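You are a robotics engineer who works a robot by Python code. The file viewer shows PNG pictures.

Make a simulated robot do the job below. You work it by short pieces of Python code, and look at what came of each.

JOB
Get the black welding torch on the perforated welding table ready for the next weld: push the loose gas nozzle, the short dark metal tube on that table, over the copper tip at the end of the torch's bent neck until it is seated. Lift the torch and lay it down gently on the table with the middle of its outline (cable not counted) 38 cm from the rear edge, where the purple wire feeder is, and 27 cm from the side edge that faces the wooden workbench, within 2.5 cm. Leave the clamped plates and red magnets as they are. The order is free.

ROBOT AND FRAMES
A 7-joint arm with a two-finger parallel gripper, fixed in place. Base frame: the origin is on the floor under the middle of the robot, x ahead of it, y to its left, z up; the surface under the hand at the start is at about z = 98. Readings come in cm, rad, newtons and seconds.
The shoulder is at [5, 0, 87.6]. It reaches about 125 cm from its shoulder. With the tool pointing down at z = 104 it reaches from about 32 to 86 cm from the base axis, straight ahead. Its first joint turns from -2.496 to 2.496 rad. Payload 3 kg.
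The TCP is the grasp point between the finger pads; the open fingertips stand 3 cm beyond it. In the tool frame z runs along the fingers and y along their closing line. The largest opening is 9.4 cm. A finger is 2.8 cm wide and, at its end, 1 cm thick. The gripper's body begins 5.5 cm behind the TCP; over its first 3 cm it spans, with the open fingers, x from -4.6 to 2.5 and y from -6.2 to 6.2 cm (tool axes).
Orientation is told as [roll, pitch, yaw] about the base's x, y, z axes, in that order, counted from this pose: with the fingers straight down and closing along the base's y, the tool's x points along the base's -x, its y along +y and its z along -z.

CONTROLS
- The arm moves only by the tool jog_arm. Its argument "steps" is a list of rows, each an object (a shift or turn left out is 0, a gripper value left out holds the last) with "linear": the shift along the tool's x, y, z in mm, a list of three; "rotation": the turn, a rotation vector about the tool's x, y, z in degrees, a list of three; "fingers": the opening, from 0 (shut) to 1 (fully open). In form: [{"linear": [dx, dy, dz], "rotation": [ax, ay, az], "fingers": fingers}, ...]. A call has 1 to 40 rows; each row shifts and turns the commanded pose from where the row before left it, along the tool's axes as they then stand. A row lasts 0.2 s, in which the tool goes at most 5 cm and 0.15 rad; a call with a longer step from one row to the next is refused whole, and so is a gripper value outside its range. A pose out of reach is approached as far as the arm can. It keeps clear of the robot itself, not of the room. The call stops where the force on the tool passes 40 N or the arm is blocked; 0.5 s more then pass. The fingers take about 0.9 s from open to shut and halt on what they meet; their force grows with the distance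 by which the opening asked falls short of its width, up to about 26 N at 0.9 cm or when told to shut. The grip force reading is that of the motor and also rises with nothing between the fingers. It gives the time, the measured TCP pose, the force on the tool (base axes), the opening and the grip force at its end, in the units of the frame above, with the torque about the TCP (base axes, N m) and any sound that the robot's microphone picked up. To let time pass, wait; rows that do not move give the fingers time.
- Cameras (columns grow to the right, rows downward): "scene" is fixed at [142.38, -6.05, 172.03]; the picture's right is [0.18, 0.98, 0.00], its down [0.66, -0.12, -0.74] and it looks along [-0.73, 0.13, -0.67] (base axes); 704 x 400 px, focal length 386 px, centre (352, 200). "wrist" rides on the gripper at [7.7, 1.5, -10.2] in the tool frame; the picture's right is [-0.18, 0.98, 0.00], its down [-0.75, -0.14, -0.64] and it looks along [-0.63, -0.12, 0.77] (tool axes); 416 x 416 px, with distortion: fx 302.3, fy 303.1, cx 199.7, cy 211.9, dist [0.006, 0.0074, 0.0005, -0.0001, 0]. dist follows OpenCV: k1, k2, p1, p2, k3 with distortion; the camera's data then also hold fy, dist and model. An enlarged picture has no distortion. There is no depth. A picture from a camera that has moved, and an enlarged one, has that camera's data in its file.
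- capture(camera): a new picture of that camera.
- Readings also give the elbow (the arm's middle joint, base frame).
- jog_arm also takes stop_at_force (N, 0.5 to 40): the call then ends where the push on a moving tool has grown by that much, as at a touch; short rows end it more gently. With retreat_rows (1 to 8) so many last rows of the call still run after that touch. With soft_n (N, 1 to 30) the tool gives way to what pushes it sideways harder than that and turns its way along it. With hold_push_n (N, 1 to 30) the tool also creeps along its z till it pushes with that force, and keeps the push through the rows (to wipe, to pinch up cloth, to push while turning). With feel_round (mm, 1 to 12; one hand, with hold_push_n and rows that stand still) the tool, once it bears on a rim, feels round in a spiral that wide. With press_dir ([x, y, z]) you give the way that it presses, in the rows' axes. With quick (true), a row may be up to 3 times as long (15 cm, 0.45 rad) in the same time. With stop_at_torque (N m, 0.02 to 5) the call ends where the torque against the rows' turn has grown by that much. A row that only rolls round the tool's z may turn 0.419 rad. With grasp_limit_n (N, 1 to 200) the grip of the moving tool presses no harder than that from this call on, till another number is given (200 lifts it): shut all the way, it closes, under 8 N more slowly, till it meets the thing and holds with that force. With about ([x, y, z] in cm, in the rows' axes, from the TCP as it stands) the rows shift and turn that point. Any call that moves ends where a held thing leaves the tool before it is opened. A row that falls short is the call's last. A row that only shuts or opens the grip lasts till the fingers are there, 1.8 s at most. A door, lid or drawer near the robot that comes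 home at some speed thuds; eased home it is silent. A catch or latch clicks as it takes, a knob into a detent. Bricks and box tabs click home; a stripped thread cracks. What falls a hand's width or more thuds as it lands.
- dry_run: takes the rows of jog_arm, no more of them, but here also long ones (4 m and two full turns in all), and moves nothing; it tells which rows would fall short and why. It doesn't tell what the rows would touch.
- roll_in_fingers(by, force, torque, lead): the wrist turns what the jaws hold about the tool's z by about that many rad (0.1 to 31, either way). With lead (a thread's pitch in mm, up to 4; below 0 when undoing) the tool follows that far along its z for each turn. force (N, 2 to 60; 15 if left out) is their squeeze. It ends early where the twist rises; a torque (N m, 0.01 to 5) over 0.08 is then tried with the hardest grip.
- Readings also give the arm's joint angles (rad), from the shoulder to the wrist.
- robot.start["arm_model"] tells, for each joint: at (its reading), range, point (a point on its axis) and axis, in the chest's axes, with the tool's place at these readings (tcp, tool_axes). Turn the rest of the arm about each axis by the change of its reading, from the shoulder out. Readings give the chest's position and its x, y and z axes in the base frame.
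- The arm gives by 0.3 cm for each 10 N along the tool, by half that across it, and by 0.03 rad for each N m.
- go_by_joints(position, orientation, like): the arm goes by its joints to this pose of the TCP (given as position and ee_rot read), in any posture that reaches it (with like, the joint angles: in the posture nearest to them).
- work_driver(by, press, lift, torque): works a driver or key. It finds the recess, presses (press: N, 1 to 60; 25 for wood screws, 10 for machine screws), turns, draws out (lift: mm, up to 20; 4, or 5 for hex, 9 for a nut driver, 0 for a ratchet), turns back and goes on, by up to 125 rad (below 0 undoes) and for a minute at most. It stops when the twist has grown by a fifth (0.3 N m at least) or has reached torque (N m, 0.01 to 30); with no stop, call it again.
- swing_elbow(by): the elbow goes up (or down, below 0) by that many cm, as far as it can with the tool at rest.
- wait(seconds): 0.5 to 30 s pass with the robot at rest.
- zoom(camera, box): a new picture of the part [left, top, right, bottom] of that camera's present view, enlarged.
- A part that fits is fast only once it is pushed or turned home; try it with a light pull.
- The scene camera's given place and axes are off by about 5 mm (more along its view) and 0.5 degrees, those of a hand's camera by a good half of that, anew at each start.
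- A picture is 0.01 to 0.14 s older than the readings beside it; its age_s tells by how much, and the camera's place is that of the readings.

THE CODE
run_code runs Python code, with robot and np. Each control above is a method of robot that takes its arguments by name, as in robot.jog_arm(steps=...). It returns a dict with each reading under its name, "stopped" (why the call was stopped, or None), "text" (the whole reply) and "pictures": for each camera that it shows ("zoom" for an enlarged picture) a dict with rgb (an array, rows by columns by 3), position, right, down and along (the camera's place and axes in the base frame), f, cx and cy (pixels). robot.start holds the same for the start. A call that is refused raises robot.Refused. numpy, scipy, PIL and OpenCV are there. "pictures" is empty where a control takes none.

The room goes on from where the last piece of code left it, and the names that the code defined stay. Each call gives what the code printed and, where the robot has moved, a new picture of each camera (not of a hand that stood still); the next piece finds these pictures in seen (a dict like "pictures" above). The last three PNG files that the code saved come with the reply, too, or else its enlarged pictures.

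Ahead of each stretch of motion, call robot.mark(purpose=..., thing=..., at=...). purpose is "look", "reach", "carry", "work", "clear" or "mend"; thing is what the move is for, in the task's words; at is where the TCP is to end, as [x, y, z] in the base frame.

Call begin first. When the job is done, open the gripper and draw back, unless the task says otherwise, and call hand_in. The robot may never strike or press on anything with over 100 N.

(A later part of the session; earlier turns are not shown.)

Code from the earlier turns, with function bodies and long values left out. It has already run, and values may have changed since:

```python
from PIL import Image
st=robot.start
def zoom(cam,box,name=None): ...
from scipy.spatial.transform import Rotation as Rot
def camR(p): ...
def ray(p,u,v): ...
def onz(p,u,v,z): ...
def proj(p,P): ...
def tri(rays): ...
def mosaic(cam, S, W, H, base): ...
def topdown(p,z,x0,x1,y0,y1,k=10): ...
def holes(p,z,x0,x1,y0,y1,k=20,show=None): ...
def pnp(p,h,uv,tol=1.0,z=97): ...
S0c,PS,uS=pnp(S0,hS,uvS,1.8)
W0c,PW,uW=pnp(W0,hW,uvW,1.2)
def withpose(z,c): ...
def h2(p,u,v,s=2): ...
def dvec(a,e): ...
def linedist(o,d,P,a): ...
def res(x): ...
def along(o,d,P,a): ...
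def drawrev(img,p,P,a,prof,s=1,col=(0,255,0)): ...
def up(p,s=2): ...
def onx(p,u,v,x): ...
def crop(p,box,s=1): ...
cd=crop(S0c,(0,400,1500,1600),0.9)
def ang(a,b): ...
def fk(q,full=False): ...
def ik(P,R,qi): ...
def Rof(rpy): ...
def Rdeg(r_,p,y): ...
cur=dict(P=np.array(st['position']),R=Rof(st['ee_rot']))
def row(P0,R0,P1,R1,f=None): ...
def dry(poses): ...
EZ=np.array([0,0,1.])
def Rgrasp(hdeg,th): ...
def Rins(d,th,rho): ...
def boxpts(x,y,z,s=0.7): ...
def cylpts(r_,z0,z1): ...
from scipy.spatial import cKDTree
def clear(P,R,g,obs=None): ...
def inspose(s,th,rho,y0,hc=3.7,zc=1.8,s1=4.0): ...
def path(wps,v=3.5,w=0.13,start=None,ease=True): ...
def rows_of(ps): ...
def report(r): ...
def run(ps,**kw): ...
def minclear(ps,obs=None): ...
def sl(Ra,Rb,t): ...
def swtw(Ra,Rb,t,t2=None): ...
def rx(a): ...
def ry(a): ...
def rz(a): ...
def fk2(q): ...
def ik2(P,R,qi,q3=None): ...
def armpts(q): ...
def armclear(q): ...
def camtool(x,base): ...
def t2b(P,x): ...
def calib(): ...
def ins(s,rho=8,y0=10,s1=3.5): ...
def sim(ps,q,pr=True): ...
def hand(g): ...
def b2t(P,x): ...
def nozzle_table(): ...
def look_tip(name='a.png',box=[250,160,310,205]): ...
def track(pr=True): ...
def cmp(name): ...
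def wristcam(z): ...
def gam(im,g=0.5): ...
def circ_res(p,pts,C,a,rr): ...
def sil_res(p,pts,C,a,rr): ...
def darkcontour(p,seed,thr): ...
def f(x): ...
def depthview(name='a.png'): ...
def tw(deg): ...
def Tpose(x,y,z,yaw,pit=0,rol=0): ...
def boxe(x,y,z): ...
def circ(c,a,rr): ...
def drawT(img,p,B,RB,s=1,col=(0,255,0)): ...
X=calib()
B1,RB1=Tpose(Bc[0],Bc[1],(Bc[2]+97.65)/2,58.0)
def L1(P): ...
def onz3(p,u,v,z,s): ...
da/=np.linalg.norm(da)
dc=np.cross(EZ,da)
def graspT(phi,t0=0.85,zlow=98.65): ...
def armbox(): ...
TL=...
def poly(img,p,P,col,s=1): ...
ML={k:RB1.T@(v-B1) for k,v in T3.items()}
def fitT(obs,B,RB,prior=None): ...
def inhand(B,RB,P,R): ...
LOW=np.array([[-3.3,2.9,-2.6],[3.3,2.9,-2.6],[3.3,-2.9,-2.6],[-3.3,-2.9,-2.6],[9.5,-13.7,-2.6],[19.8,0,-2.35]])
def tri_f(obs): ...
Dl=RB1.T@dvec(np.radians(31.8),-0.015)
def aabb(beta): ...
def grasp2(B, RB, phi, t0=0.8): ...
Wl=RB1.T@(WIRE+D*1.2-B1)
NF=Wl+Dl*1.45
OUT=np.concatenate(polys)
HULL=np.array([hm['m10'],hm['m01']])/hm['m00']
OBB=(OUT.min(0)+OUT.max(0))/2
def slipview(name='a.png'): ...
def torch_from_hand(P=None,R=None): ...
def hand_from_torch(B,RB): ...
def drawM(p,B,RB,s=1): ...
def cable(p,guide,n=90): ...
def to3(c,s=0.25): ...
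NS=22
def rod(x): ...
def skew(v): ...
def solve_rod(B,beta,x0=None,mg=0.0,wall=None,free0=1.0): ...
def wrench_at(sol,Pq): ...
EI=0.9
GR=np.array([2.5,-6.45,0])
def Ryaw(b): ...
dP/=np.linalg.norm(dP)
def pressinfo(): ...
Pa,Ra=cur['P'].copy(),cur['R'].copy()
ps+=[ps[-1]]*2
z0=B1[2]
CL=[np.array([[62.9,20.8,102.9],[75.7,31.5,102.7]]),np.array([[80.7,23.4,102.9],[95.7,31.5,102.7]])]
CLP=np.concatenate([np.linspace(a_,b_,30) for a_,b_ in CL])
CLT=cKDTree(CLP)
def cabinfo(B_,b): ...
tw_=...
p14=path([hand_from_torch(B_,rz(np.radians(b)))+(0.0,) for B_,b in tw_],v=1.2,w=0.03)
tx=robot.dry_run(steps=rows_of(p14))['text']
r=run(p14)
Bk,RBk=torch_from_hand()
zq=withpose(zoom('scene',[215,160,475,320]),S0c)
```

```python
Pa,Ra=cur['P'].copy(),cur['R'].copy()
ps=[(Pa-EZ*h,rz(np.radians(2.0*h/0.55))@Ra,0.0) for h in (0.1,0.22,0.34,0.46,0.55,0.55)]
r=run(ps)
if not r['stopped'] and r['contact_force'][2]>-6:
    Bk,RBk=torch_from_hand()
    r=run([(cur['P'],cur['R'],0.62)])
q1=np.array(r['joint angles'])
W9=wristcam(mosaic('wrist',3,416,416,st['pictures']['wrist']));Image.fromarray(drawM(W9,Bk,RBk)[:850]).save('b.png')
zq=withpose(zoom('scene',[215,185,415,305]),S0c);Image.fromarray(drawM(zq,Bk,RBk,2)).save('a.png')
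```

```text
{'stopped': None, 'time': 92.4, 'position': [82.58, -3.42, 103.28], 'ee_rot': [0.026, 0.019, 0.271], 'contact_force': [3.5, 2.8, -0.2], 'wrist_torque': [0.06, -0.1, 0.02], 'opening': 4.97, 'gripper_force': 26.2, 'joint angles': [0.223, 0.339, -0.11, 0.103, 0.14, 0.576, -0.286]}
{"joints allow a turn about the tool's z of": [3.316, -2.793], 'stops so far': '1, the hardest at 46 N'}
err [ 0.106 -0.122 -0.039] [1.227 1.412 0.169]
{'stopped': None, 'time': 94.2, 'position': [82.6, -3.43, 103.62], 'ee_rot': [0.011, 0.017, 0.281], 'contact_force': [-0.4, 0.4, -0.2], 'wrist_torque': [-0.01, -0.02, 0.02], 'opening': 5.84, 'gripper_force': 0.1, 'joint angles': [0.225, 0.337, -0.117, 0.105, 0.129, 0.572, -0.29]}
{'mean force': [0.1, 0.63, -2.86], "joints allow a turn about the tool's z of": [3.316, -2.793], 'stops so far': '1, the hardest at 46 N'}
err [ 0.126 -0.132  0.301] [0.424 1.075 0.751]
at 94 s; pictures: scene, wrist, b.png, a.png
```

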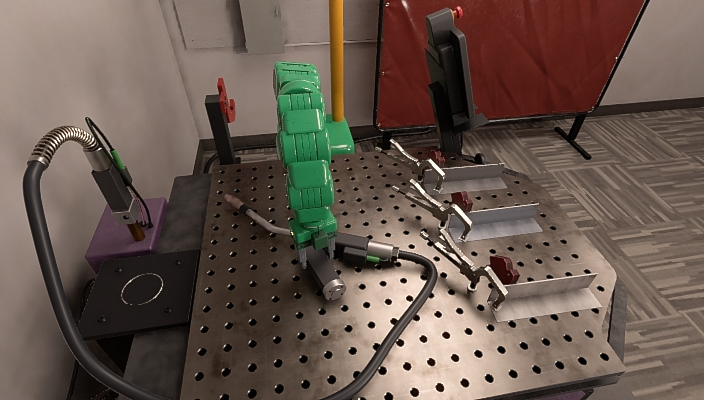

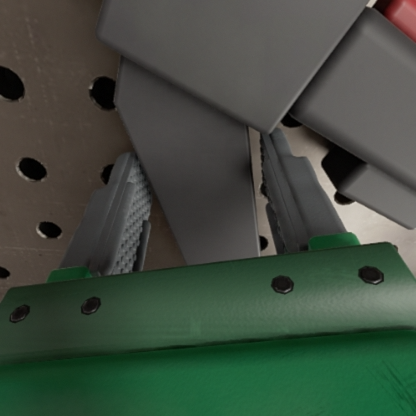

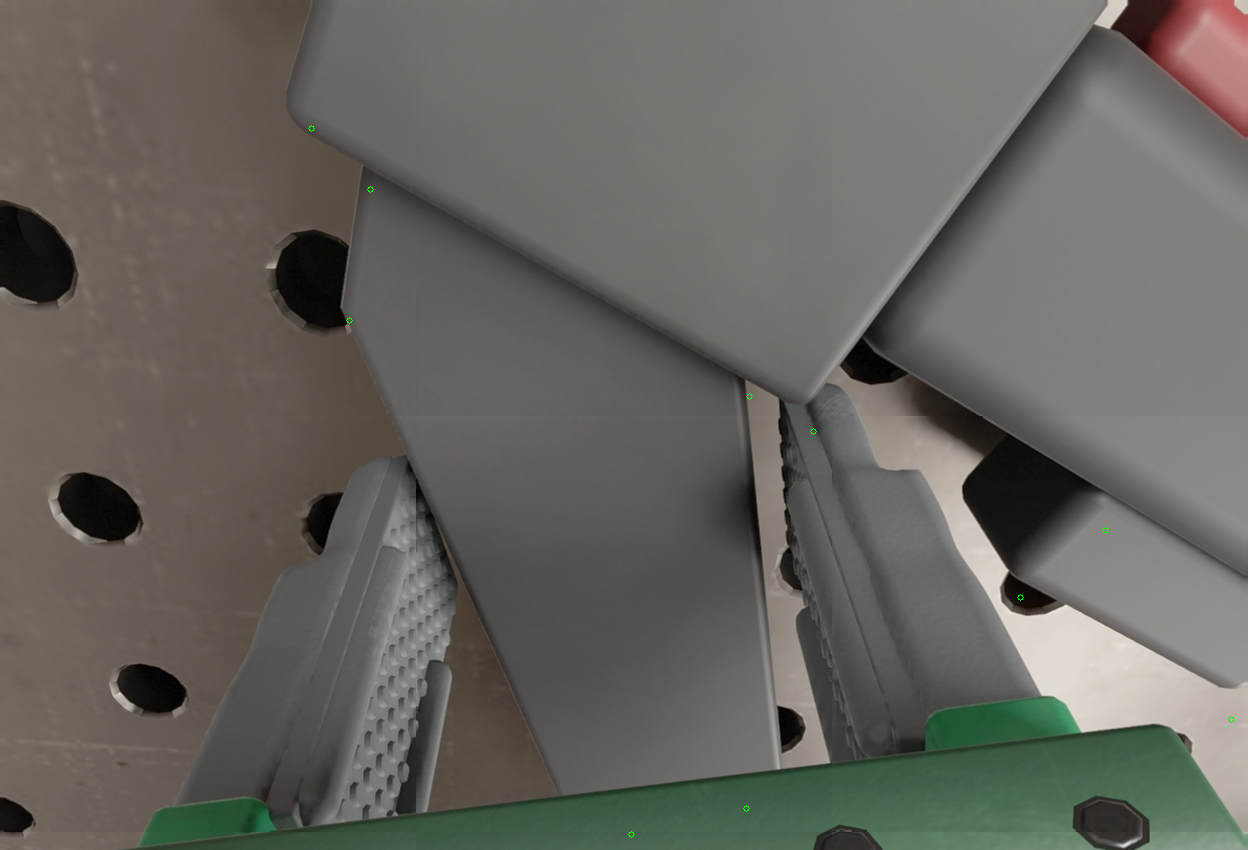

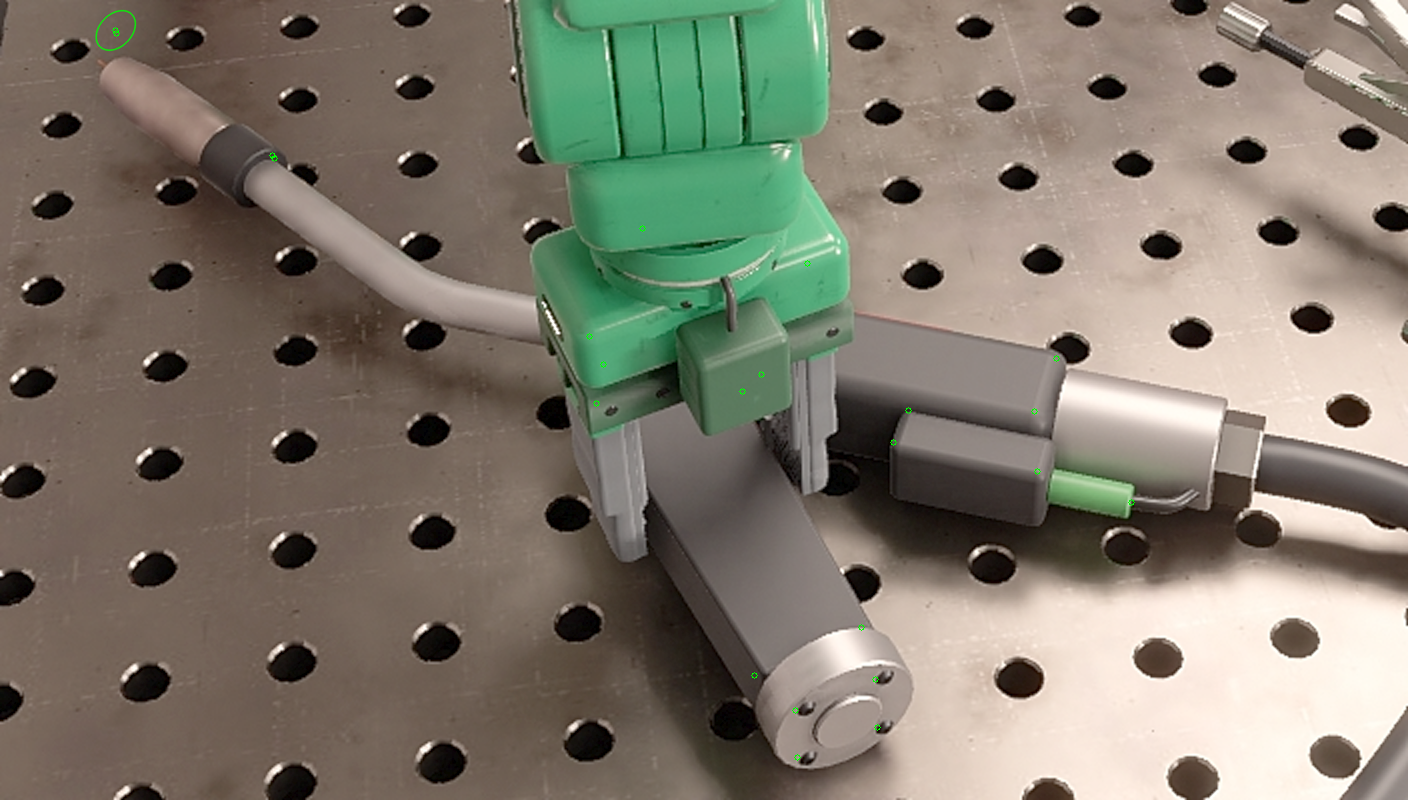

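```python
ML['NFs']=Wl+Dl*1.45
ob=[(k,h2(zq,*uv),1) for k,uv in dict(h1=(806,709),h2=(885,676),h3=(885,726),h4=(807,758),green=(1132,500),sb1=(910,415)).items()]
ob+=[('NFs',h2(zq,120,78),0.5),('COL',h2(zq,261,177),0.7)]
ob+=[(k,ray(W9,*uv),1) for k,uv in dict(blk4=(293,113),blk3=(803,398),sb2=(1018,570),arm5=(344,306)).items()]
B9,RB9=fitT(ob,Bk,RBk)
b9=np.degrees(Rot.from_matrix(RB9).as_euler('xyz'))[2];B9f=np.r_[B9[:2],z0];RB9f=rz(np.radians(b9))
from scipy.optimize import linprog
def need_mu(poly_,loads,w=4.9,Nf=26):
    # axes: t along the arm, c across, z up; loads: list of (point,force,torque Ncm)
    Fw=sum(np.array(f_,float) for p,f_,m in loads);Mw=sum(np.cross(p,f_)+m for p,f_,m in loads)
    def ok(mu):
        cols=[];nn=[]
        for sg in(1,-1):
            for t,z in poly_:
                for a_ in np.linspace(0,2*np.pi,16,endpoint=False):
                    f_=np.array([mu*np.cos(a_),-sg,mu*np.sin(a_)]);cols.append(np.r_[f_,np.cross([t,sg*w/2,z],f_)])
        A=np.array(cols).T
        return linprog(np.zeros(A.shape[1]),A_eq=np.r_[A,np.ones((1,A.shape[1]))],b_eq=np.r_[-Fw,-Mw,2*Nf]).status==0
    a_,b_=0.05,4
    for _ in range(12):
        m=(a_+b_)/2
        if ok(m):b_=m
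        else:a_=m
    return round(b_,2)
def padpoly(phi,t,h,top=1.75):
    ph=np.radians(phi);zz=np.array([np.sin(ph),-np.cos(ph)]);xx=np.array([-np.cos(ph),-np.sin(ph)]);o=[]
    for x in(1.3,-1.3):
        c=np.array([t,h])+xx*x+zz*2.9;o+=[c,c-zz*(top-c[1])/np.cos(ph)]
    return o
def loads(tz,fy=0,ax=0): return [(np.array([1.35,5.25,0]),[0,0,-17.3],np.array([0,0,tz*100])),(np.array([2.3,0,0]),[ax*.93,fy+ax*.36,0],np.zeros(3))]
up_=padpoly(0,2.25,2.38)
print('upright',[need_mu(up_,loads(tz,2)) for tz in(-.3,0,.3,.6,.9)],'press',need_mu(up_,loads(0,0,14)),need_mu(up_,loads(0,0,28)))
for phi in(30,33,36):
    ph=np.radians(phi);h=1.75+.5*np.cos(ph)+1.2*np.sin(ph);t=0.65+1.4/np.cos(ph)-(h-2.65)*np.tan(ph)
    print(phi,t,h,[need_mu(padpoly(phi,t,h),loads(tz,2)) for tz in(-.6,-.3,0,.3,.6)])
print('ribs first try',need_mu([(1.7,1.75),(2.75,.4)],loads(0,0),5.25))
```

```text
fit [ 75.982  -3.031 100.238] [ 0.321 -0.676 64.964] maxres 0.16
upright [0.55, 0.55, 0.57, 0.59, 0.65] press 0.52 0.69
30 2.18978583448784 2.7830127018922193 [0.65, 0.58, 0.61, 0.64, 0.71]
33 2.2070246564719436 2.822902125990745 [0.66, 0.6, 0.62, 0.67, 0.73]
36 2.228029637808483 2.8598507999384415 [0.67, 0.61, 0.64, 0.69, 0.76]
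ribs first try 0.8
at 94 s; pictures: none, as the robot has not moved
```

```python
def need_mu2(pp,pm,loads,w=5.0,Nf=26):
    Fw=sum(np.array(f_,float) for p,f_,m in loads);Mw=sum(np.cross(p,f_)+m for p,f_,m in loads)
    def ok(mu):
        cols=[]
        for sg,pl in((1,pp),(-1,pm)):
            for t,z in pl:
                for a_ in np.linspace(0,2*np.pi,16,endpoint=False):
                    f_=np.array([mu*np.cos(a_),-sg,mu*np.sin(a_)]);cols.append(np.r_[f_,np.cross([t,sg*w/2,z],f_)])
        A=np.array(cols).T
        return linprog(np.zeros(A.shape[1]),A_eq=np.r_[A,np.ones((1,A.shape[1]))],b_eq=np.r_[-Fw,-Mw,2*Nf]).status==0
    a_,b_=0.05,4
    for _ in range(12):
        m=(a_+b_)/2
        if ok(m):b_=m
        else:a_=m
    return round(b_,2)
TZ=(-.6,-.3,0,.3,.6)
ribs=[(1.45,1.75),(4.3,1.75),(2.4,.33)]
print('ribs',[need_mu2(ribs,ribs,loads(t,2)) for t in TZ])
print('cradle',[need_mu2(ribs[:2],[(2.4,.33),(3.6,-1.7)],loads(t,2)) for t in TZ])
print('cradle 1 rib',[need_mu2(ribs[:1],[(2.4,.33),(3.6,-1.7)],loads(t,2)) for t in TZ])
r2=[(1.45,1.75),(4.3,1.75),(2.7,-.15),(4.6,1.2)]
print('deeper ribs',[need_mu2(r2,r2,loads(t,2)) for t in TZ])
```

```text
ribs [0.78, 0.72, 0.73, 0.76, 0.84]
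cradle [0.6, 0.4, 0.44, 0.49, 0.55]
cradle 1 rib [0.6, 0.4, 0.61, 1.0, 1.51]
deeper ribs [0.69, 0.63, 0.65, 0.69, 0.76]
at 94 s; pictures: none, as the robot has not moved
```

```python
def grasp3(B,RB,phi=34,h=1.6,t0=0.8,roll=7,yaw=-3):
    a_=RB1.T@da;c_=RB1.T@dc;ph=np.radians(phi)
    z_=a_*np.sin(ph)-EZ*np.cos(ph);x_=-a_*np.cos(ph)-EZ*np.sin(ph);Rl=np.c_[x_,np.cross(z_,x_),z_]
    Rl=rz(np.radians(yaw))@Rot.from_rotvec(a_*np.radians(roll)).as_matrix()@Rl
    t=t0+1.4/np.cos(ph)-(h-2.65)*np.tan(ph)
    Pl=ML['crotch']+a_*t-c_*(2.47+0.1);Pl[2]=h
    return t2b(B+RB@Pl,X),rz(X[9])@RB@Rl,Pl,Rl
Pn,Rn,Pl,Rl=grasp3(B9f,RB9f);print(Pl,'corner in tool',Rl.T@(np.array([3.5,-3.05,2.65])-Pl))
Q=rz(np.radians(43));aim=np.r_[aabb(43)*0.7+aabb(58)*0.3,0];Bf=np.array([92,6.5,z0])-Q@aim;Pf,Rf,_,_=grasp3(Bf,Q)
cur.update(P=cur['Pm'],R=cur['Rm']);Pa,Ra=cur['P'],cur['R']
tx=dry([(Pn,Rn),(Pf+[-3,-1,3],Rf),(Pf+EZ*1.5,Rf),(Pf-EZ*.5,Rf)]);print(Pf,tx)
TO={k:t2b(B9f+v@RB9f.T,X) for k,v in TL.items()}
Pup=Pn-Rn[:,2]*0.75
wp=[(Pa+(Pup-Pa)*np.array([t**.8,t**.8,t**1.5]),sl(Ra,Rn,t),0.655) for t in(.25,.5,.75,1)]
ps=path(wp,v=1,w=0.11,start=(Pa,Ra,0.655));print(minclear(ps+[(Pn,Rn,.655)],TO))
assert 'every' in tx
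robot.mark(purpose='reach',thing='welding torch',at=[float(x) for x in Pn])
r=run(ps,stop_at_force=8)
print('at',RB9f.T@(b2t(cur['Pm'],X)-B9f),Pl)
if not r['stopped']:
    if np.linalg.norm(cur['Pm']-Pn)>0.2:
        cur.update(P=cur['Pm'],R=cur['Rm']);r=run(path([(Pn,Rn,0.655)],v=0.5,w=0.05),stop_at_force=8);print('at',RB9f.T@(b2t(cur['Pm'],X)-B9f),Pl)
    if not r['stopped'] and np.linalg.norm(cur['Pm']-Pn)<0.3:
        r=run([(cur['P'],cur['R'],0.0)]);Pgr,Rgr=cur['Pm'].copy(),cur['Rm'].copy()
q1=np.array(r['joint angles'])
zq=withpose(zoom('scene',[215,185,415,305]),S0c);Image.fromarray(drawM(zq,B9f,RB9f,2)).save('a.png')
```

```text
[ 3.003 -7.162  1.6  ] corner in tool [ 1.98   3.116 -2.15 ]
[103.136   2.909 102.068] every row is in reach
{'f-table': 0.7, 'f-block': 0.6, 'f-body': 0.8, 'f-arm': 0.5, 'f-neck': 6.5, 'body-table': 7.0, 'body-block': 2.1, 'body-body': 3.2, 'body-arm': 2.8, 'body-neck': 5.2, 'cam-table': 6.2, 'cam-block': 1.9, 'cam-body': 6.3, 'cam-arm': 7.0, 'cam-neck': 3.2, 'wrist-table': 12.2, 'wrist-block': 6.8, 'wrist-body': 9.5, 'wrist-arm': 9.0, 'wrist-neck': 8.3}
{'stopped': None, 'time': 96.4, 'position': [82.96, -3.47, 101.76], 'ee_rot': [0.162, -0.584, 0.157], 'contact_force': [-0.2, -0.5, 2.2], 'wrist_torque': [-0.09, 0.0, -0.04], 'opening': 6.13, 'gripper_force': 0.2, 'joint angles': [0.058, 0.222, 0.094, 0.347, 0.354, 0.208, -0.66]}
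{"joints allow a turn about the tool's z of": [3.84, -2.618], 'stops so far': '1, the hardest at 46 N'}
err [-0.105 -0.009 -0.925] [ 0.663  0.366 -0.598]
at [ 2.624 -6.796  1.292] [ 3.003 -7.162  1.6  ]
{'stopped': None, 'time': 97.4, 'position': [83.48, -3.39, 102.12], 'ee_rot': [0.148, -0.588, 0.172], 'contact_force': [-0.3, 0.4, 0.3], 'wrist_torque': [0.02, 0.0, 0.0], 'opening': 6.15, 'gripper_force': 0.1, 'joint angles': [0.056, 0.223, 0.089, 0.34, 0.353, 0.211, -0.658]}
{"joints allow a turn about the tool's z of": [3.84, -2.618], 'stops so far': '1, the hardest at 46 N'}
err [ 0.029 -0.109  0.052] [ 0.041  0.03  -0.182]
at [ 2.917 -7.234  1.652] [ 3.003 -7.162  1.6  ]
{'stopped': None, 'time': 98.6, 'position': [83.47, -3.34, 102.11], 'ee_rot': [0.148, -0.588, 0.17], 'contact_force': [0.9, 4.5, 0.5], 'wrist_torque': [0.1, 0.07, -0.08], 'opening': 5.33, 'gripper_force': 25.7, 'joint angles': [0.056, 0.223, 0.091, 0.34, 0.353, 0.211, -0.658]}
{'mean force': [0.01, 2.33, 0.64], "joints allow a turn about the tool's z of": [3.84, -2.618], 'stops so far': '1, the hardest at 46 N'}
err [ 0.019 -0.059  0.042] [ 0.041  0.03  -0.296]
at 99 s; pictures: scene, wrist, a.png
```

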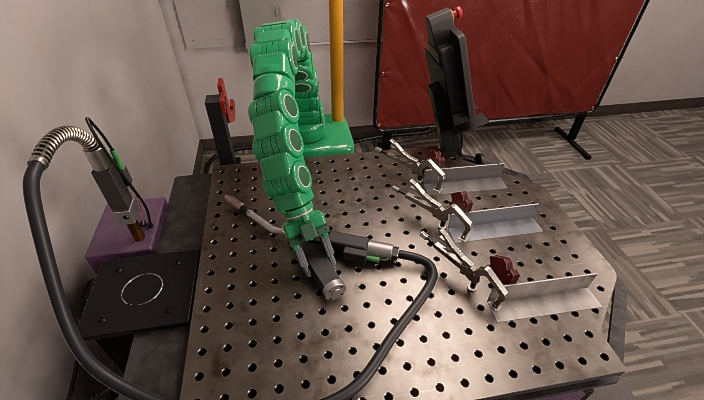

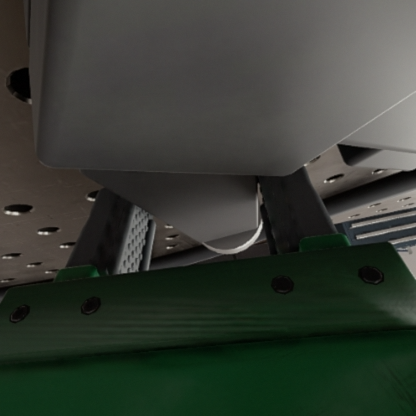

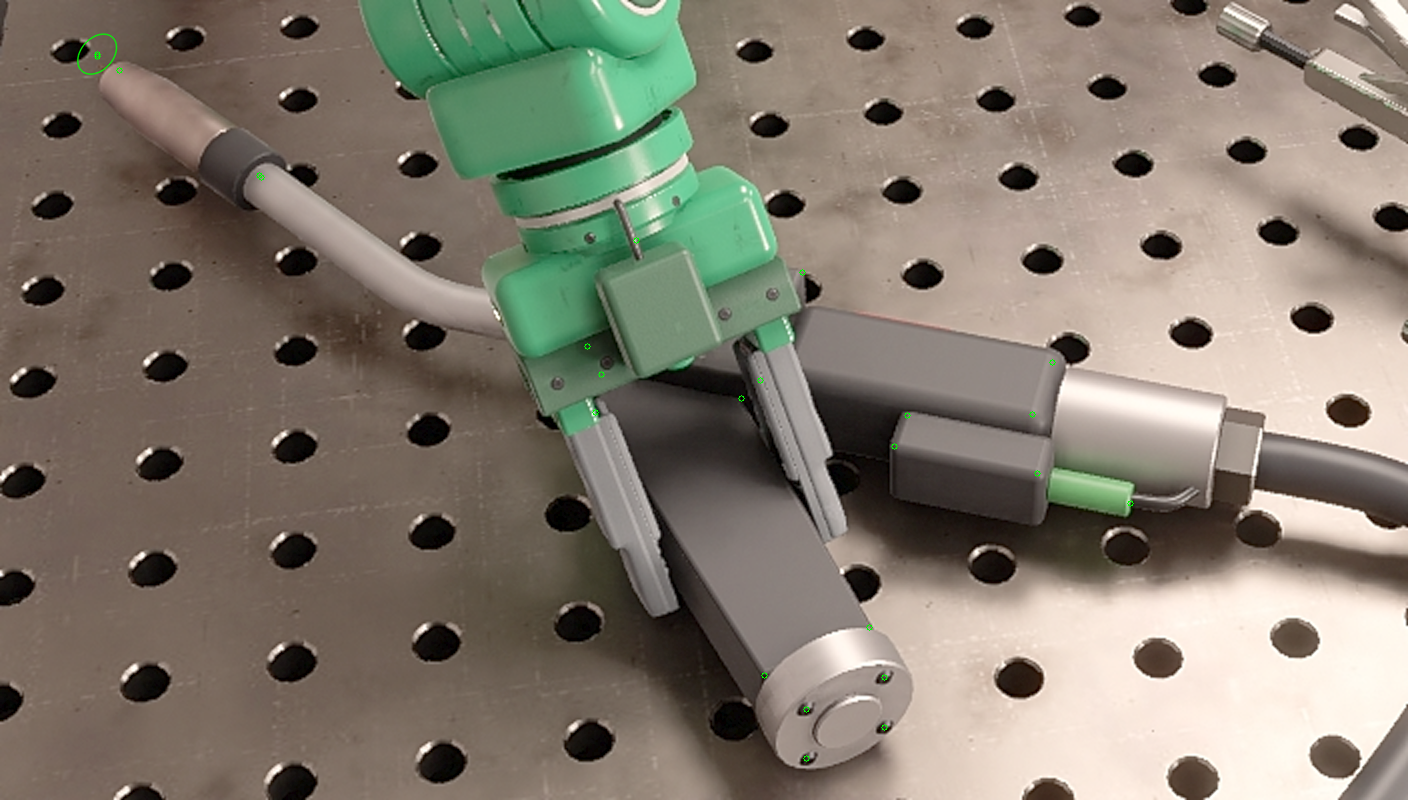

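```python
Wg=robot.capture(camera='wrist')['pictures']['wrist']
Hb,HR=inhand(B9f,RB9f,Pgr,Rgr)
Pa,Ra=cur['P'].copy(),cur['R'].copy()
robot.mark(purpose='carry',thing='welding torch',at=[float(x) for x in Pf])
ps=[(Pa+EZ*h,Ra,0.0) for h in (0.1,0.25,0.5,0.85,1.25,1.65,1.95,2.1,2.1)]
r=run(ps);q1=np.array(r['joint angles'])
Bk,RBk=torch_from_hand();print(Bk,np.degrees(Rot.from_matrix(RBk).as_euler('xyz')),'low',(Bk+LOW@RBk.T)[:,2]-97.6)
slipview()
for B_,b in [(np.array([76,-3,z0+2]),65),(np.array([82,-2.5,z0+2.5]),63),(np.array([88,-1,z0+2.5]),58.5),(np.array([93,2,z0+2.2]),51.5),(Bf+EZ*1.6,43)]: print(B_,b,*cabinfo(B_,b))
```

```text
{'stopped': None, 'time': 100.5, 'position': [83.33, -3.26, 104.19], 'ee_rot': [0.121, -0.593, 0.194], 'contact_force': [-0.2, 1.0, -17.8], 'wrist_torque': [-0.72, -0.38, 0.22], 'opening': 5.36, 'gripper_force': 25.0, 'joint angles': [0.068, 0.216, 0.073, 0.337, 0.342, 0.22, -0.639]}
{"joints allow a turn about the tool's z of": [3.665, -2.618], 'stops so far': '1, the hardest at 46 N'}
err [-0.121  0.021  0.022] [-1.169 -0.487  0.217]
[ 75.854  -3.056 102.245] [-0.974  0.886 65.471] low [2.048 1.945 2.044 2.146 2.132 1.99 ]
[ 76.     -3.    102.241] 65 tz -0.03 F [-0.3  2.4 -0.7] clamp 5.5 ymax 21.3
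[ 82.     -2.5   102.741] 63 tz -0.14 F [-0.5  2.4 -0.7] clamp 8.6 ymax 21.4
[ 88.     -1.    102.741] 58.5 tz -0.23 F [-0.7  2.2 -0.7] clamp 12.1 ymax 21.8
[ 93.      2.    102.441] 51.5 tz -0.29 F [-0.8  1.8 -0.5] clamp 16.5 ymax 22.8
[ 96.353   6.018 101.841] 43 tz -0.28 F [-0.8  1.4 -0.3] clamp 19.5 ymax 24.0
at 101 s; pictures: scene, wrist, a.png
```

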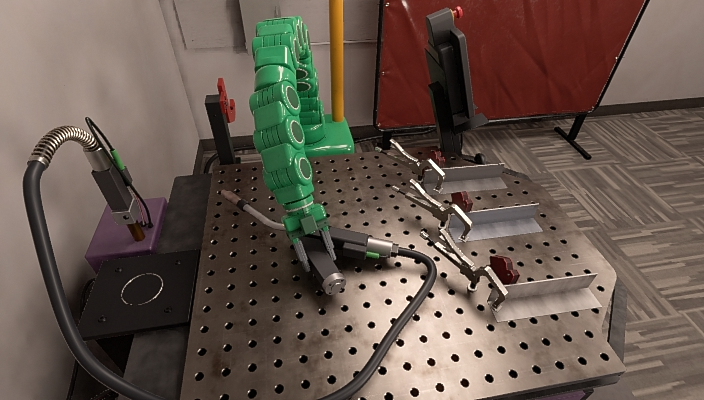

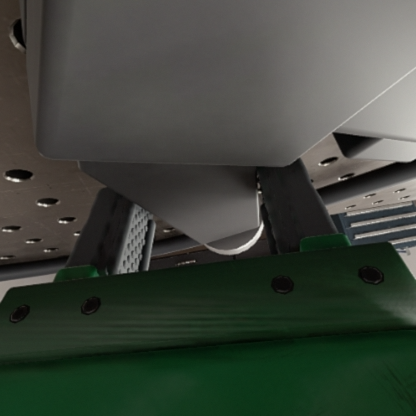

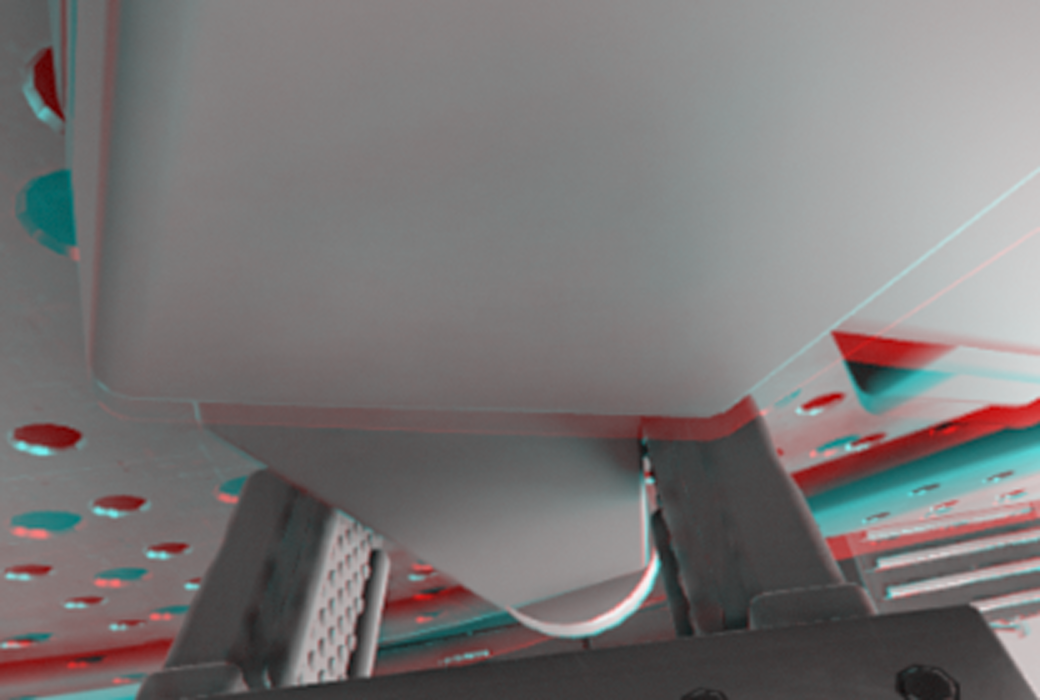

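```python
Wg=robot.capture(camera='wrist')['pictures']['wrist']
tw_=[(np.array([82,-2,z0+3.2]),63),(np.array([88,0,z0+3.4]),57.5),(np.array([93,3,z0+2.9]),50),(Bf+EZ*2.0,42.5)]
for B_,b in tw_: print(B_,b,*cabinfo(B_,b))
cur.update(P=cur['Pm'],R=cur['Rm'])
p15=path([hand_from_torch(B_,rz(np.radians(b)))+(0.0,) for B_,b in tw_],v=1.0,w=0.03)
tx=robot.dry_run(steps=rows_of(p15))['text'];print(len(p15),tx);assert 'every' in tx
r=run(p15+[p15[-1]]);q1=np.array(r['joint angles'])
Bk,RBk=torch_from_hand();print(Bk,np.degrees(Rot.from_matrix(RBk).as_euler('xyz')),'low',(Bk+LOW@RBk.T)[:,2]-97.6)
slipview('b.png')
W9=wristcam(mosaic('wrist',3,416,416,st['pictures']['wrist']));Image.fromarray(drawM(W9,Bk,RBk)[:850]).save('c.png')
zq=withpose(zoom('scene',[270,215,570,400]),S0c);Image.fromarray(drawM(zq,Bk,RBk,2)).save('a.png')
```

```text
[ 82.     -2.    103.441] 63 tz -0.16 F [-0.5  2.2 -0.7] clamp 8.1 ymax 21.9
[ 88.      0.    103.641] 57.5 tz -0.23 F [-0.7  2.1 -0.7] clamp 11.7 ymax 22.5
[ 93.      3.    103.141] 50 tz -0.26 F [-0.8  1.8 -0.5] clamp 16.3 ymax 23.3
[ 96.353   6.018 102.241] 42.5 tz -0.24 F [-0.8  1.5 -0.4] clamp 19.7 ymax 23.8
24 every row is in reach
{'stopped': None, 'time': 106.0, 'position': [103.19, 2.71, 104.26], 'ee_rot': [0.146, -0.571, -0.224], 'contact_force': [-4.4, 2.6, -17.1], 'wrist_torque': [-0.83, 0.0, 0.19], 'opening': 5.43, 'gripper_force': 26.1, 'joint angles': [0.01, 0.482, -0.024, -0.08, 0.007, 0.476, 0.22]}
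{"joints allow a turn about the tool's z of": [2.793, -3.142], 'stops so far': '1, the hardest at 46 N'}
err [ 0.087 -0.076  0.15 ] [ 0.122  0.971 -0.173]
[ 96.423   5.966 102.518] [ 0.746  0.634 42.331] low [2.393 2.32  2.244 2.317 2.035 2.349]
at 106 s; pictures: scene, wrist, b.png, c.png, a.png
```

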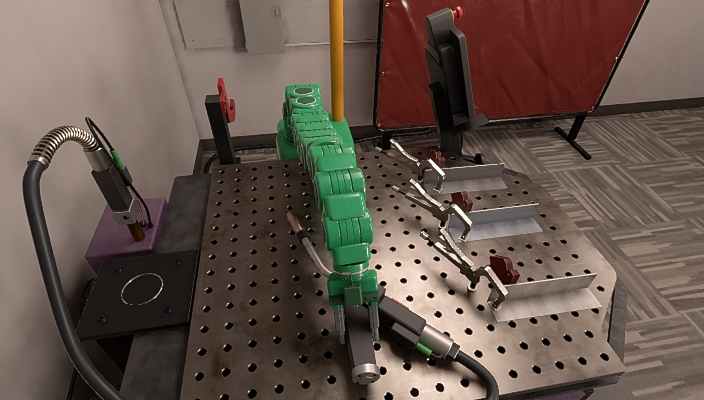

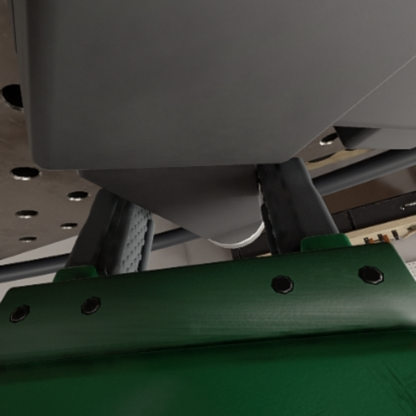

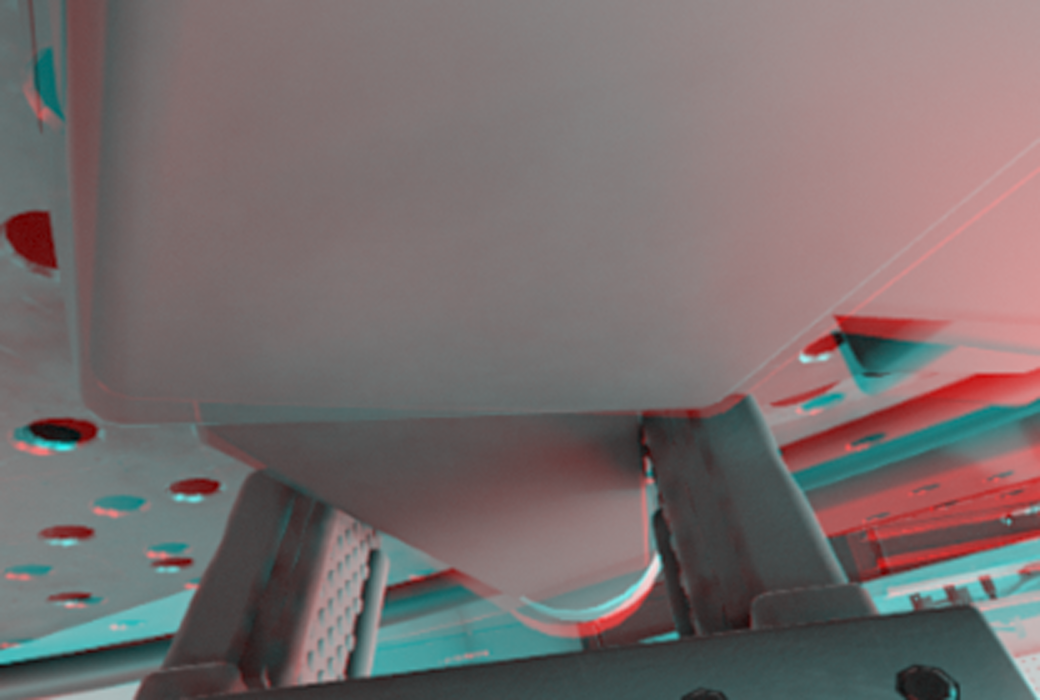

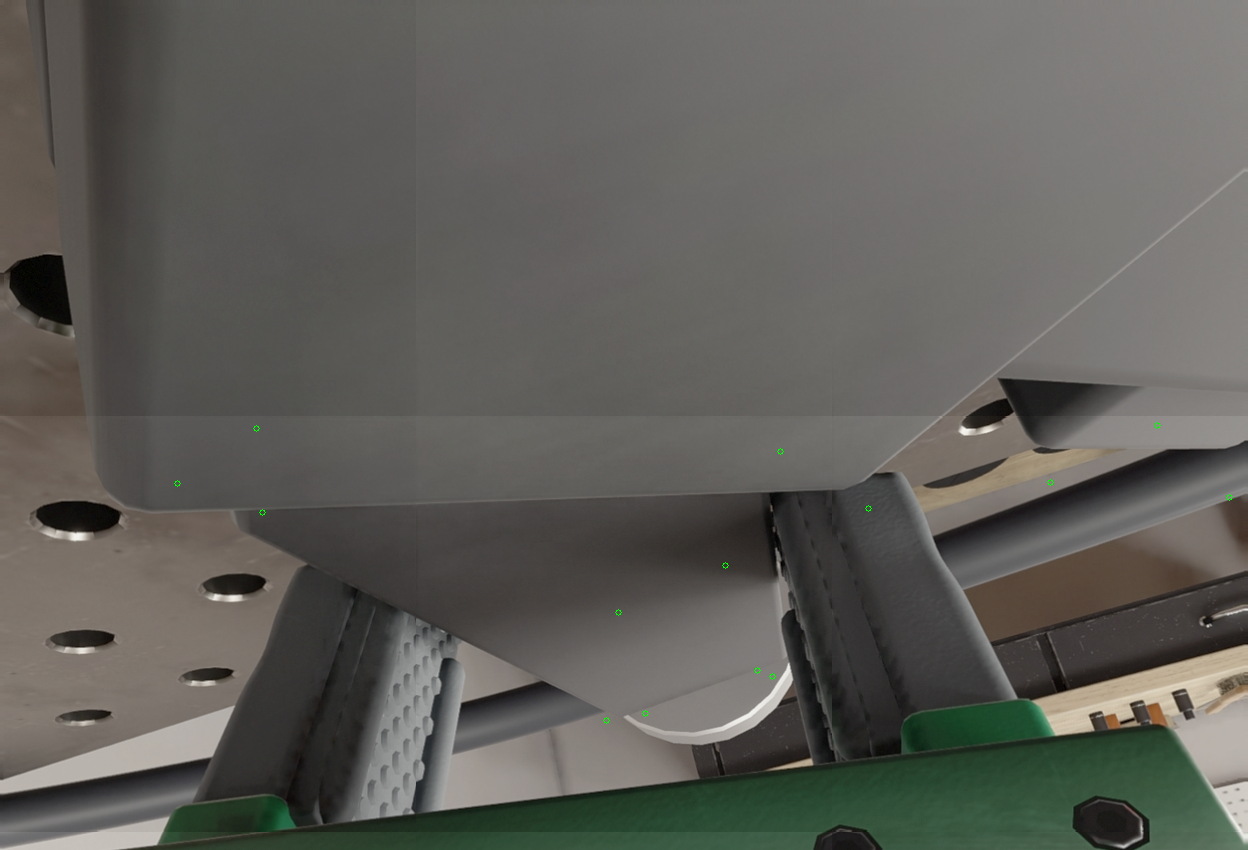

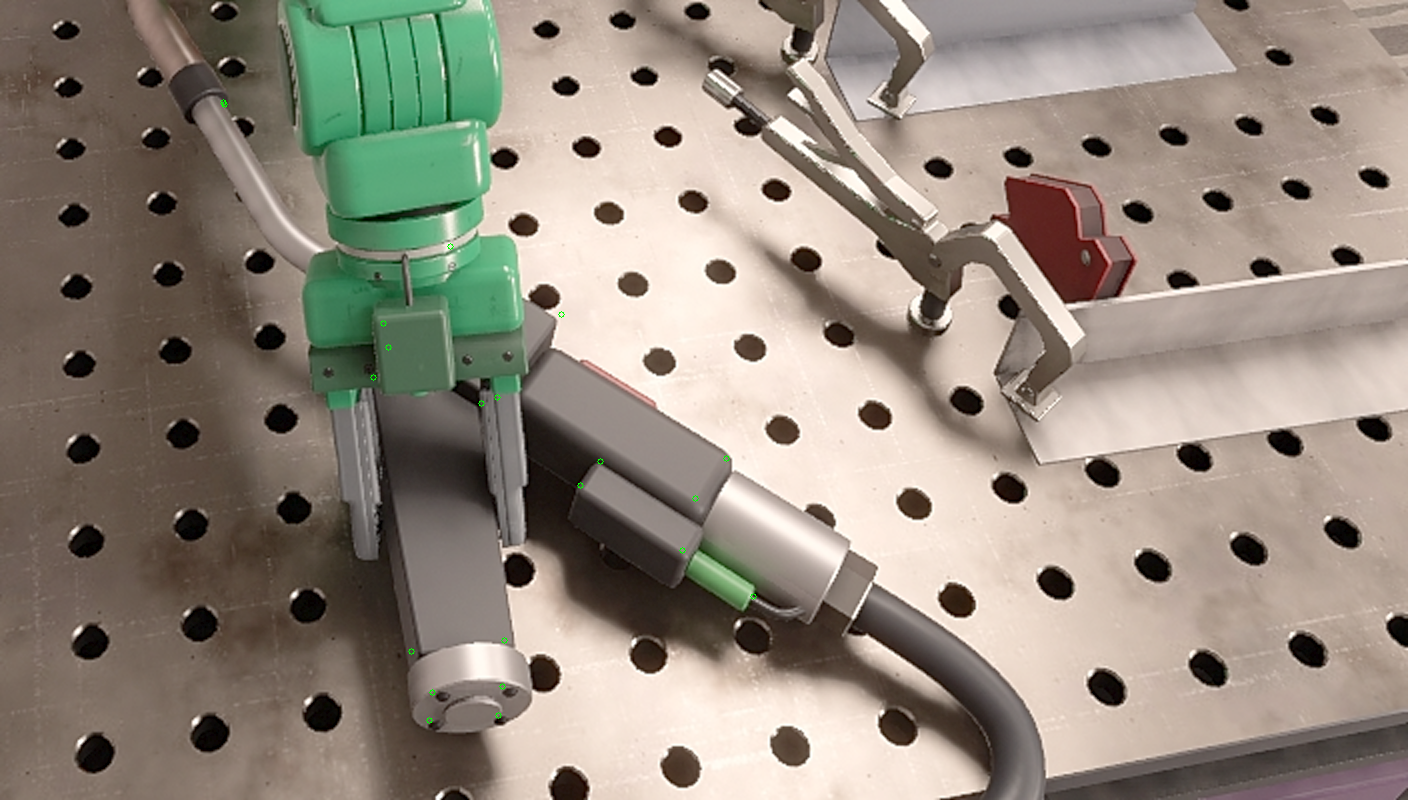

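```python
zn_=withpose(zoom('scene',[265,200,335,250]),S0c);Image.fromarray(gam(up(zn_),.7)).save('a.png')
ob=[(k,h2(zq,*uv),1) for k,uv in dict(h1=(441,696),h2=(511,690),h3=(506,719),h4=(439,724),green=(752,598),sb1=(599,465),blk2=(554,317),arm4=(419,654),arm3=(512,644)).items()]
ob+=[('COL',h2(zq,208,108),0.7)]
ob+=[(k,ray(W9,*uv),1) for k,uv in dict(blk4=(125,497),blk3=(852,486),sb2=(1040,442),arm5=(240,527),arm4=(617,717)).items()]
B10,RB10=fitT(ob,Bk,RBk)
print('low',(B10+LOW@RB10.T)[:,2]-97.6,'tip',B10+RB10@NF)
print('side edge',[onz3(zq,u,v,97.6,2)[0].round(2) for u,v in[(1060,773),(1400,711)]],'rear edge',[onz(W0c,u,v,97.6)[1].round(2) for u,v in[(240,125),(400,535),(500,790)]],[onz(cd,u,v,97.6)[1].round(2) for u,v in[(735,450),(668,930)]])
def mids(B,RB):
    W=B+np.c_[OUT,np.zeros(len(OUT))]@RB.T;a_=(W.min(0)+W.max(0))[:2]/2
    W2=np.r_[W,[B+RB@Wl]];aw=(W2.min(0)+W2.max(0))[:2]/2
    o={'box':a_,'box+wire':aw,'startbox':(B+RB@np.r_[aabb(58),0])[:2],'ownbox':(B+RB@np.r_[OBB,0])[:2],'hull':(B+RB@np.r_[HULL,0])[:2]}
    for k,v in o.items():print(k,'from rear %.1f from side %.1f'%(v[1]+31.55,118.9-v[0]))
mids(B10,RB10)
```

```text
fit [ 96.417   5.585 102.2  ] [-1.235  2.537 44.625] maxres 0.2
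low [2.087 1.795 1.92  2.212 1.878 1.377] tip [ 70.04   -8.563 103.834]
side edge [np.float64(118.76), np.float64(118.93)] rear edge [np.float64(-31.61), np.float64(-31.67), np.float64(-31.7)] [np.float64(-31.76), np.float64(-31.62)]
box from rear 37.7 from side 27.3
box+wire from rear 37.7 from side 27.9
startbox from rear 36.9 from side 25.2
ownbox from rear 32.1 from side 22.9
hull from rear 35.8 from side 21.5
at 106 s; pictures: a.png
```

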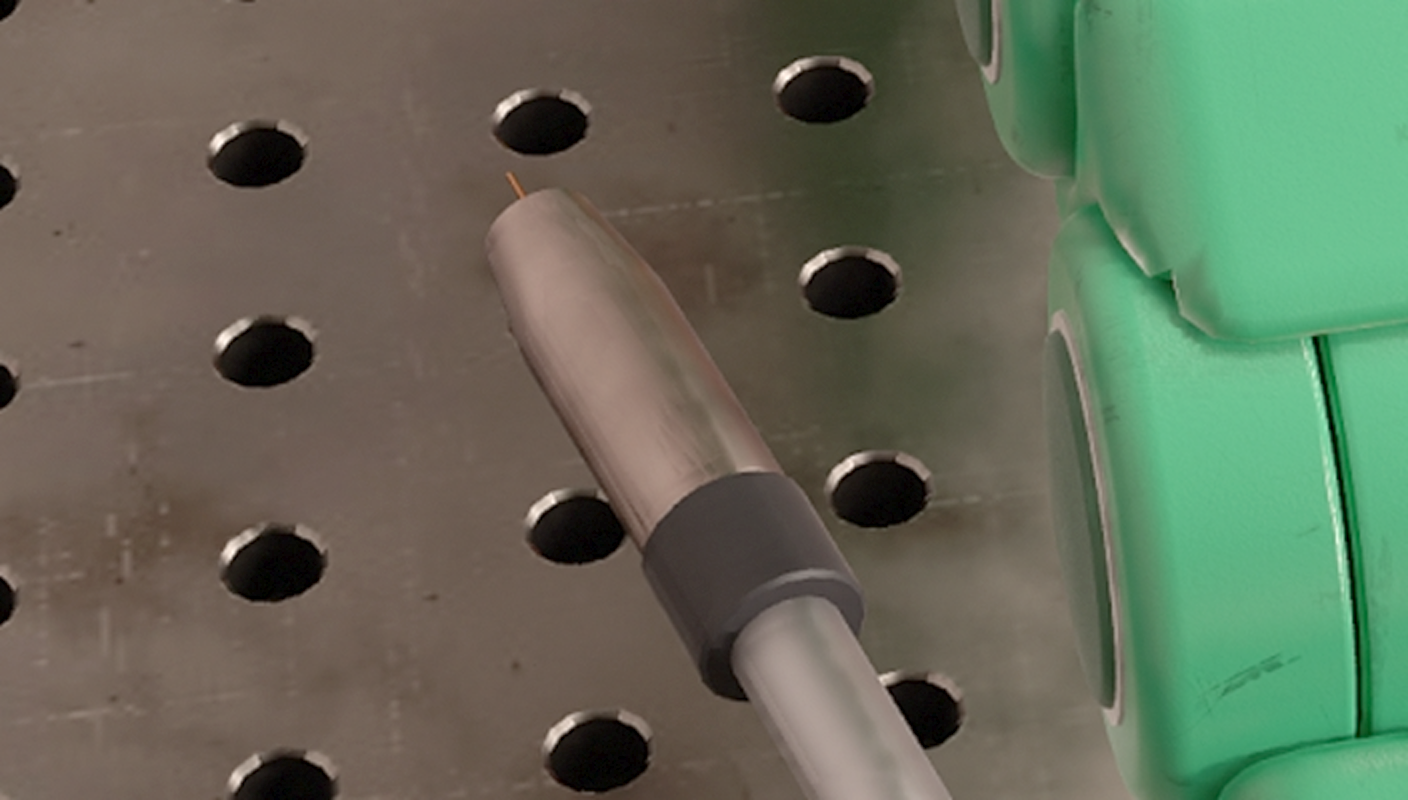

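```python
Hb,HR=inhand(B10,RB10,cur['Pm'],cur['Rm'])
cur.update(P=cur['Pm'],R=cur['Rm'])
Bend=np.array([96.0,6.1,z0]);Qe=Rot.from_euler('xyz',np.radians([0,0.3,45.5])).as_matrix();mids(Bend,Qe)
Pe,Re=hand_from_torch(Bend,Qe)
robot.mark(purpose='carry',thing='welding torch',at=[float(x) for x in Pe])
ps=path([(Pe+EZ*0.9,Re,0.0)],v=0.4,w=0.015)
ps+=[(Pe+EZ*h,Re,0.0) for h in np.arange(0.74,-0.25,-0.16)]
ps+=[ps[-1]]
r=run(ps);q1=np.array(r['joint angles'])
Bk,RBk=torch_from_hand();print(Bk,np.degrees(Rot.from_matrix(RBk).as_euler('xyz')),'low',(Bk+LOW@RBk.T)[:,2]-97.6);mids(Bk,RBk)
```

```text
box from rear 38.1 from side 27.6
box+wire from rear 38.1 from side 28.2
startbox from rear 37.4 from side 25.6
ownbox from rear 32.6 from side 23.3
hull from rear 36.4 from side 21.9
{'stopped': None, 'time': 109.2, 'position': [102.79, 3.08, 102.15], 'ee_rot': [0.229, -0.568, -0.264], 'contact_force': [1.3, -1.0, -5.4], 'wrist_torque': [-0.53, -0.2, -0.02], 'opening': 5.43, 'gripper_force': 25.2, 'joint angles': [-0.047, 0.431, 0.024, 0.023, 0.079, 0.386, 0.182]}
{"joints allow a turn about the tool's z of": [2.793, -3.316], 'stops so far': '1, the hardest at 46 N'}
err [-0.003 -0.171  0.108] [ 1.475 -0.075 -0.563]
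[ 96.028   6.043 100.197] [ 0.985 -0.8   44.932] low [ 0.001  0.093 -0.006 -0.099 -0.105  0.524]
box from rear 38.1 from side 27.7
box+wire from rear 38.1 from side 28.2
startbox from rear 37.4 from side 25.6
ownbox from rear 32.5 from side 23.3
hull from rear 36.3 from side 21.9
at 109 s; pictures: scene, wrist
```

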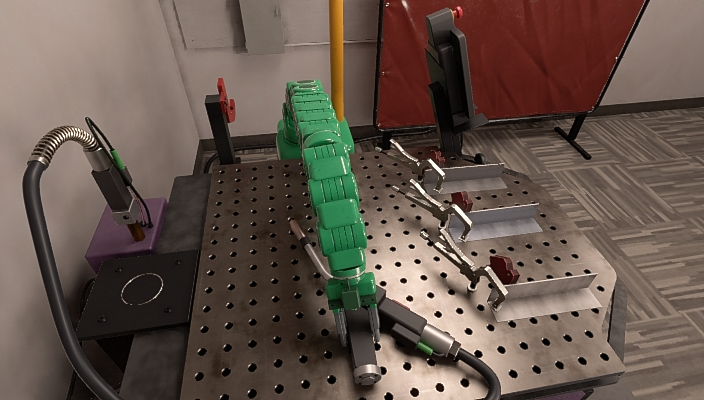

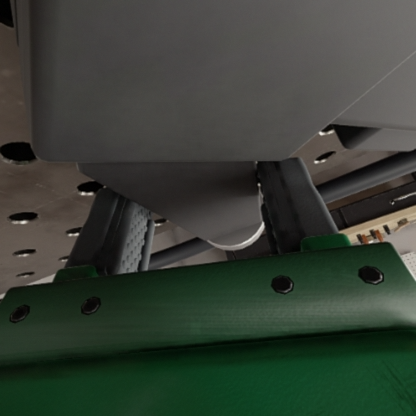

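```python
Pa,Ra=cur['P'].copy(),cur['R'].copy()
ps=[(Pa-EZ*0.15*t,rx(np.radians(-1.2*t))@Ra,0.0) for t in(.4,.8,1,1)]
r=run(ps)
robot.mark(purpose='clear',thing='welding torch',at=[85.,2.,118.])
r=run([(cur['P'],cur['R'],0.67)]);q1=np.array(r['joint angles'])
W9=wristcam(mosaic('wrist',3,416,416,st['pictures']['wrist']));Image.fromarray(drawM(W9,Bend,rz(np.radians(45)))[:850]).save('c.png')
zq=withpose(zoom('scene',[250,205,570,400]),S0c);Image.fromarray(drawM(zq,Bend,rz(np.radians(45)),2)).save('a.png')
```

```text
{'stopped': None, 'time': 110.1, 'position': [102.74, 3.09, 102.16], 'ee_rot': [0.222, -0.567, -0.261], 'contact_force': [0.9, 0.7, 2.1], 'wrist_torque': [0.01, 0.27, -0.37], 'opening': 5.4, 'gripper_force': 26.5, 'joint angles': [-0.047, 0.431, 0.024, 0.023, 0.073, 0.387, 0.183]}
{"joints allow a turn about the tool's z of": [2.793, -3.316], 'stops so far': '1, the hardest at 46 N'}
err [-0.053 -0.161  0.268] [ 2.362  0.06  -0.609]
{'stopped': None, 'time': 112.1, 'position': [102.64, 3.01, 102.36], 'ee_rot': [0.22, -0.564, -0.26], 'contact_force': [0.7, 0.5, -0.2], 'wrist_torque': [-0.01, 0.02, -0.01], 'opening': 6.3, 'gripper_force': 0.1, 'joint angles': [-0.047, 0.431, 0.024, 0.021, 0.072, 0.389, 0.183]}
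{'mean force': [-0.35, 0.31, -3.96], "joints allow a turn about the tool's z of": [2.793, -3.316], 'stops so far': '1, the hardest at 46 N'}
err [-0.153 -0.241  0.468] [ 2.312  0.251 -0.617]
at 112 s; pictures: scene, wrist, c.png, a.png
```

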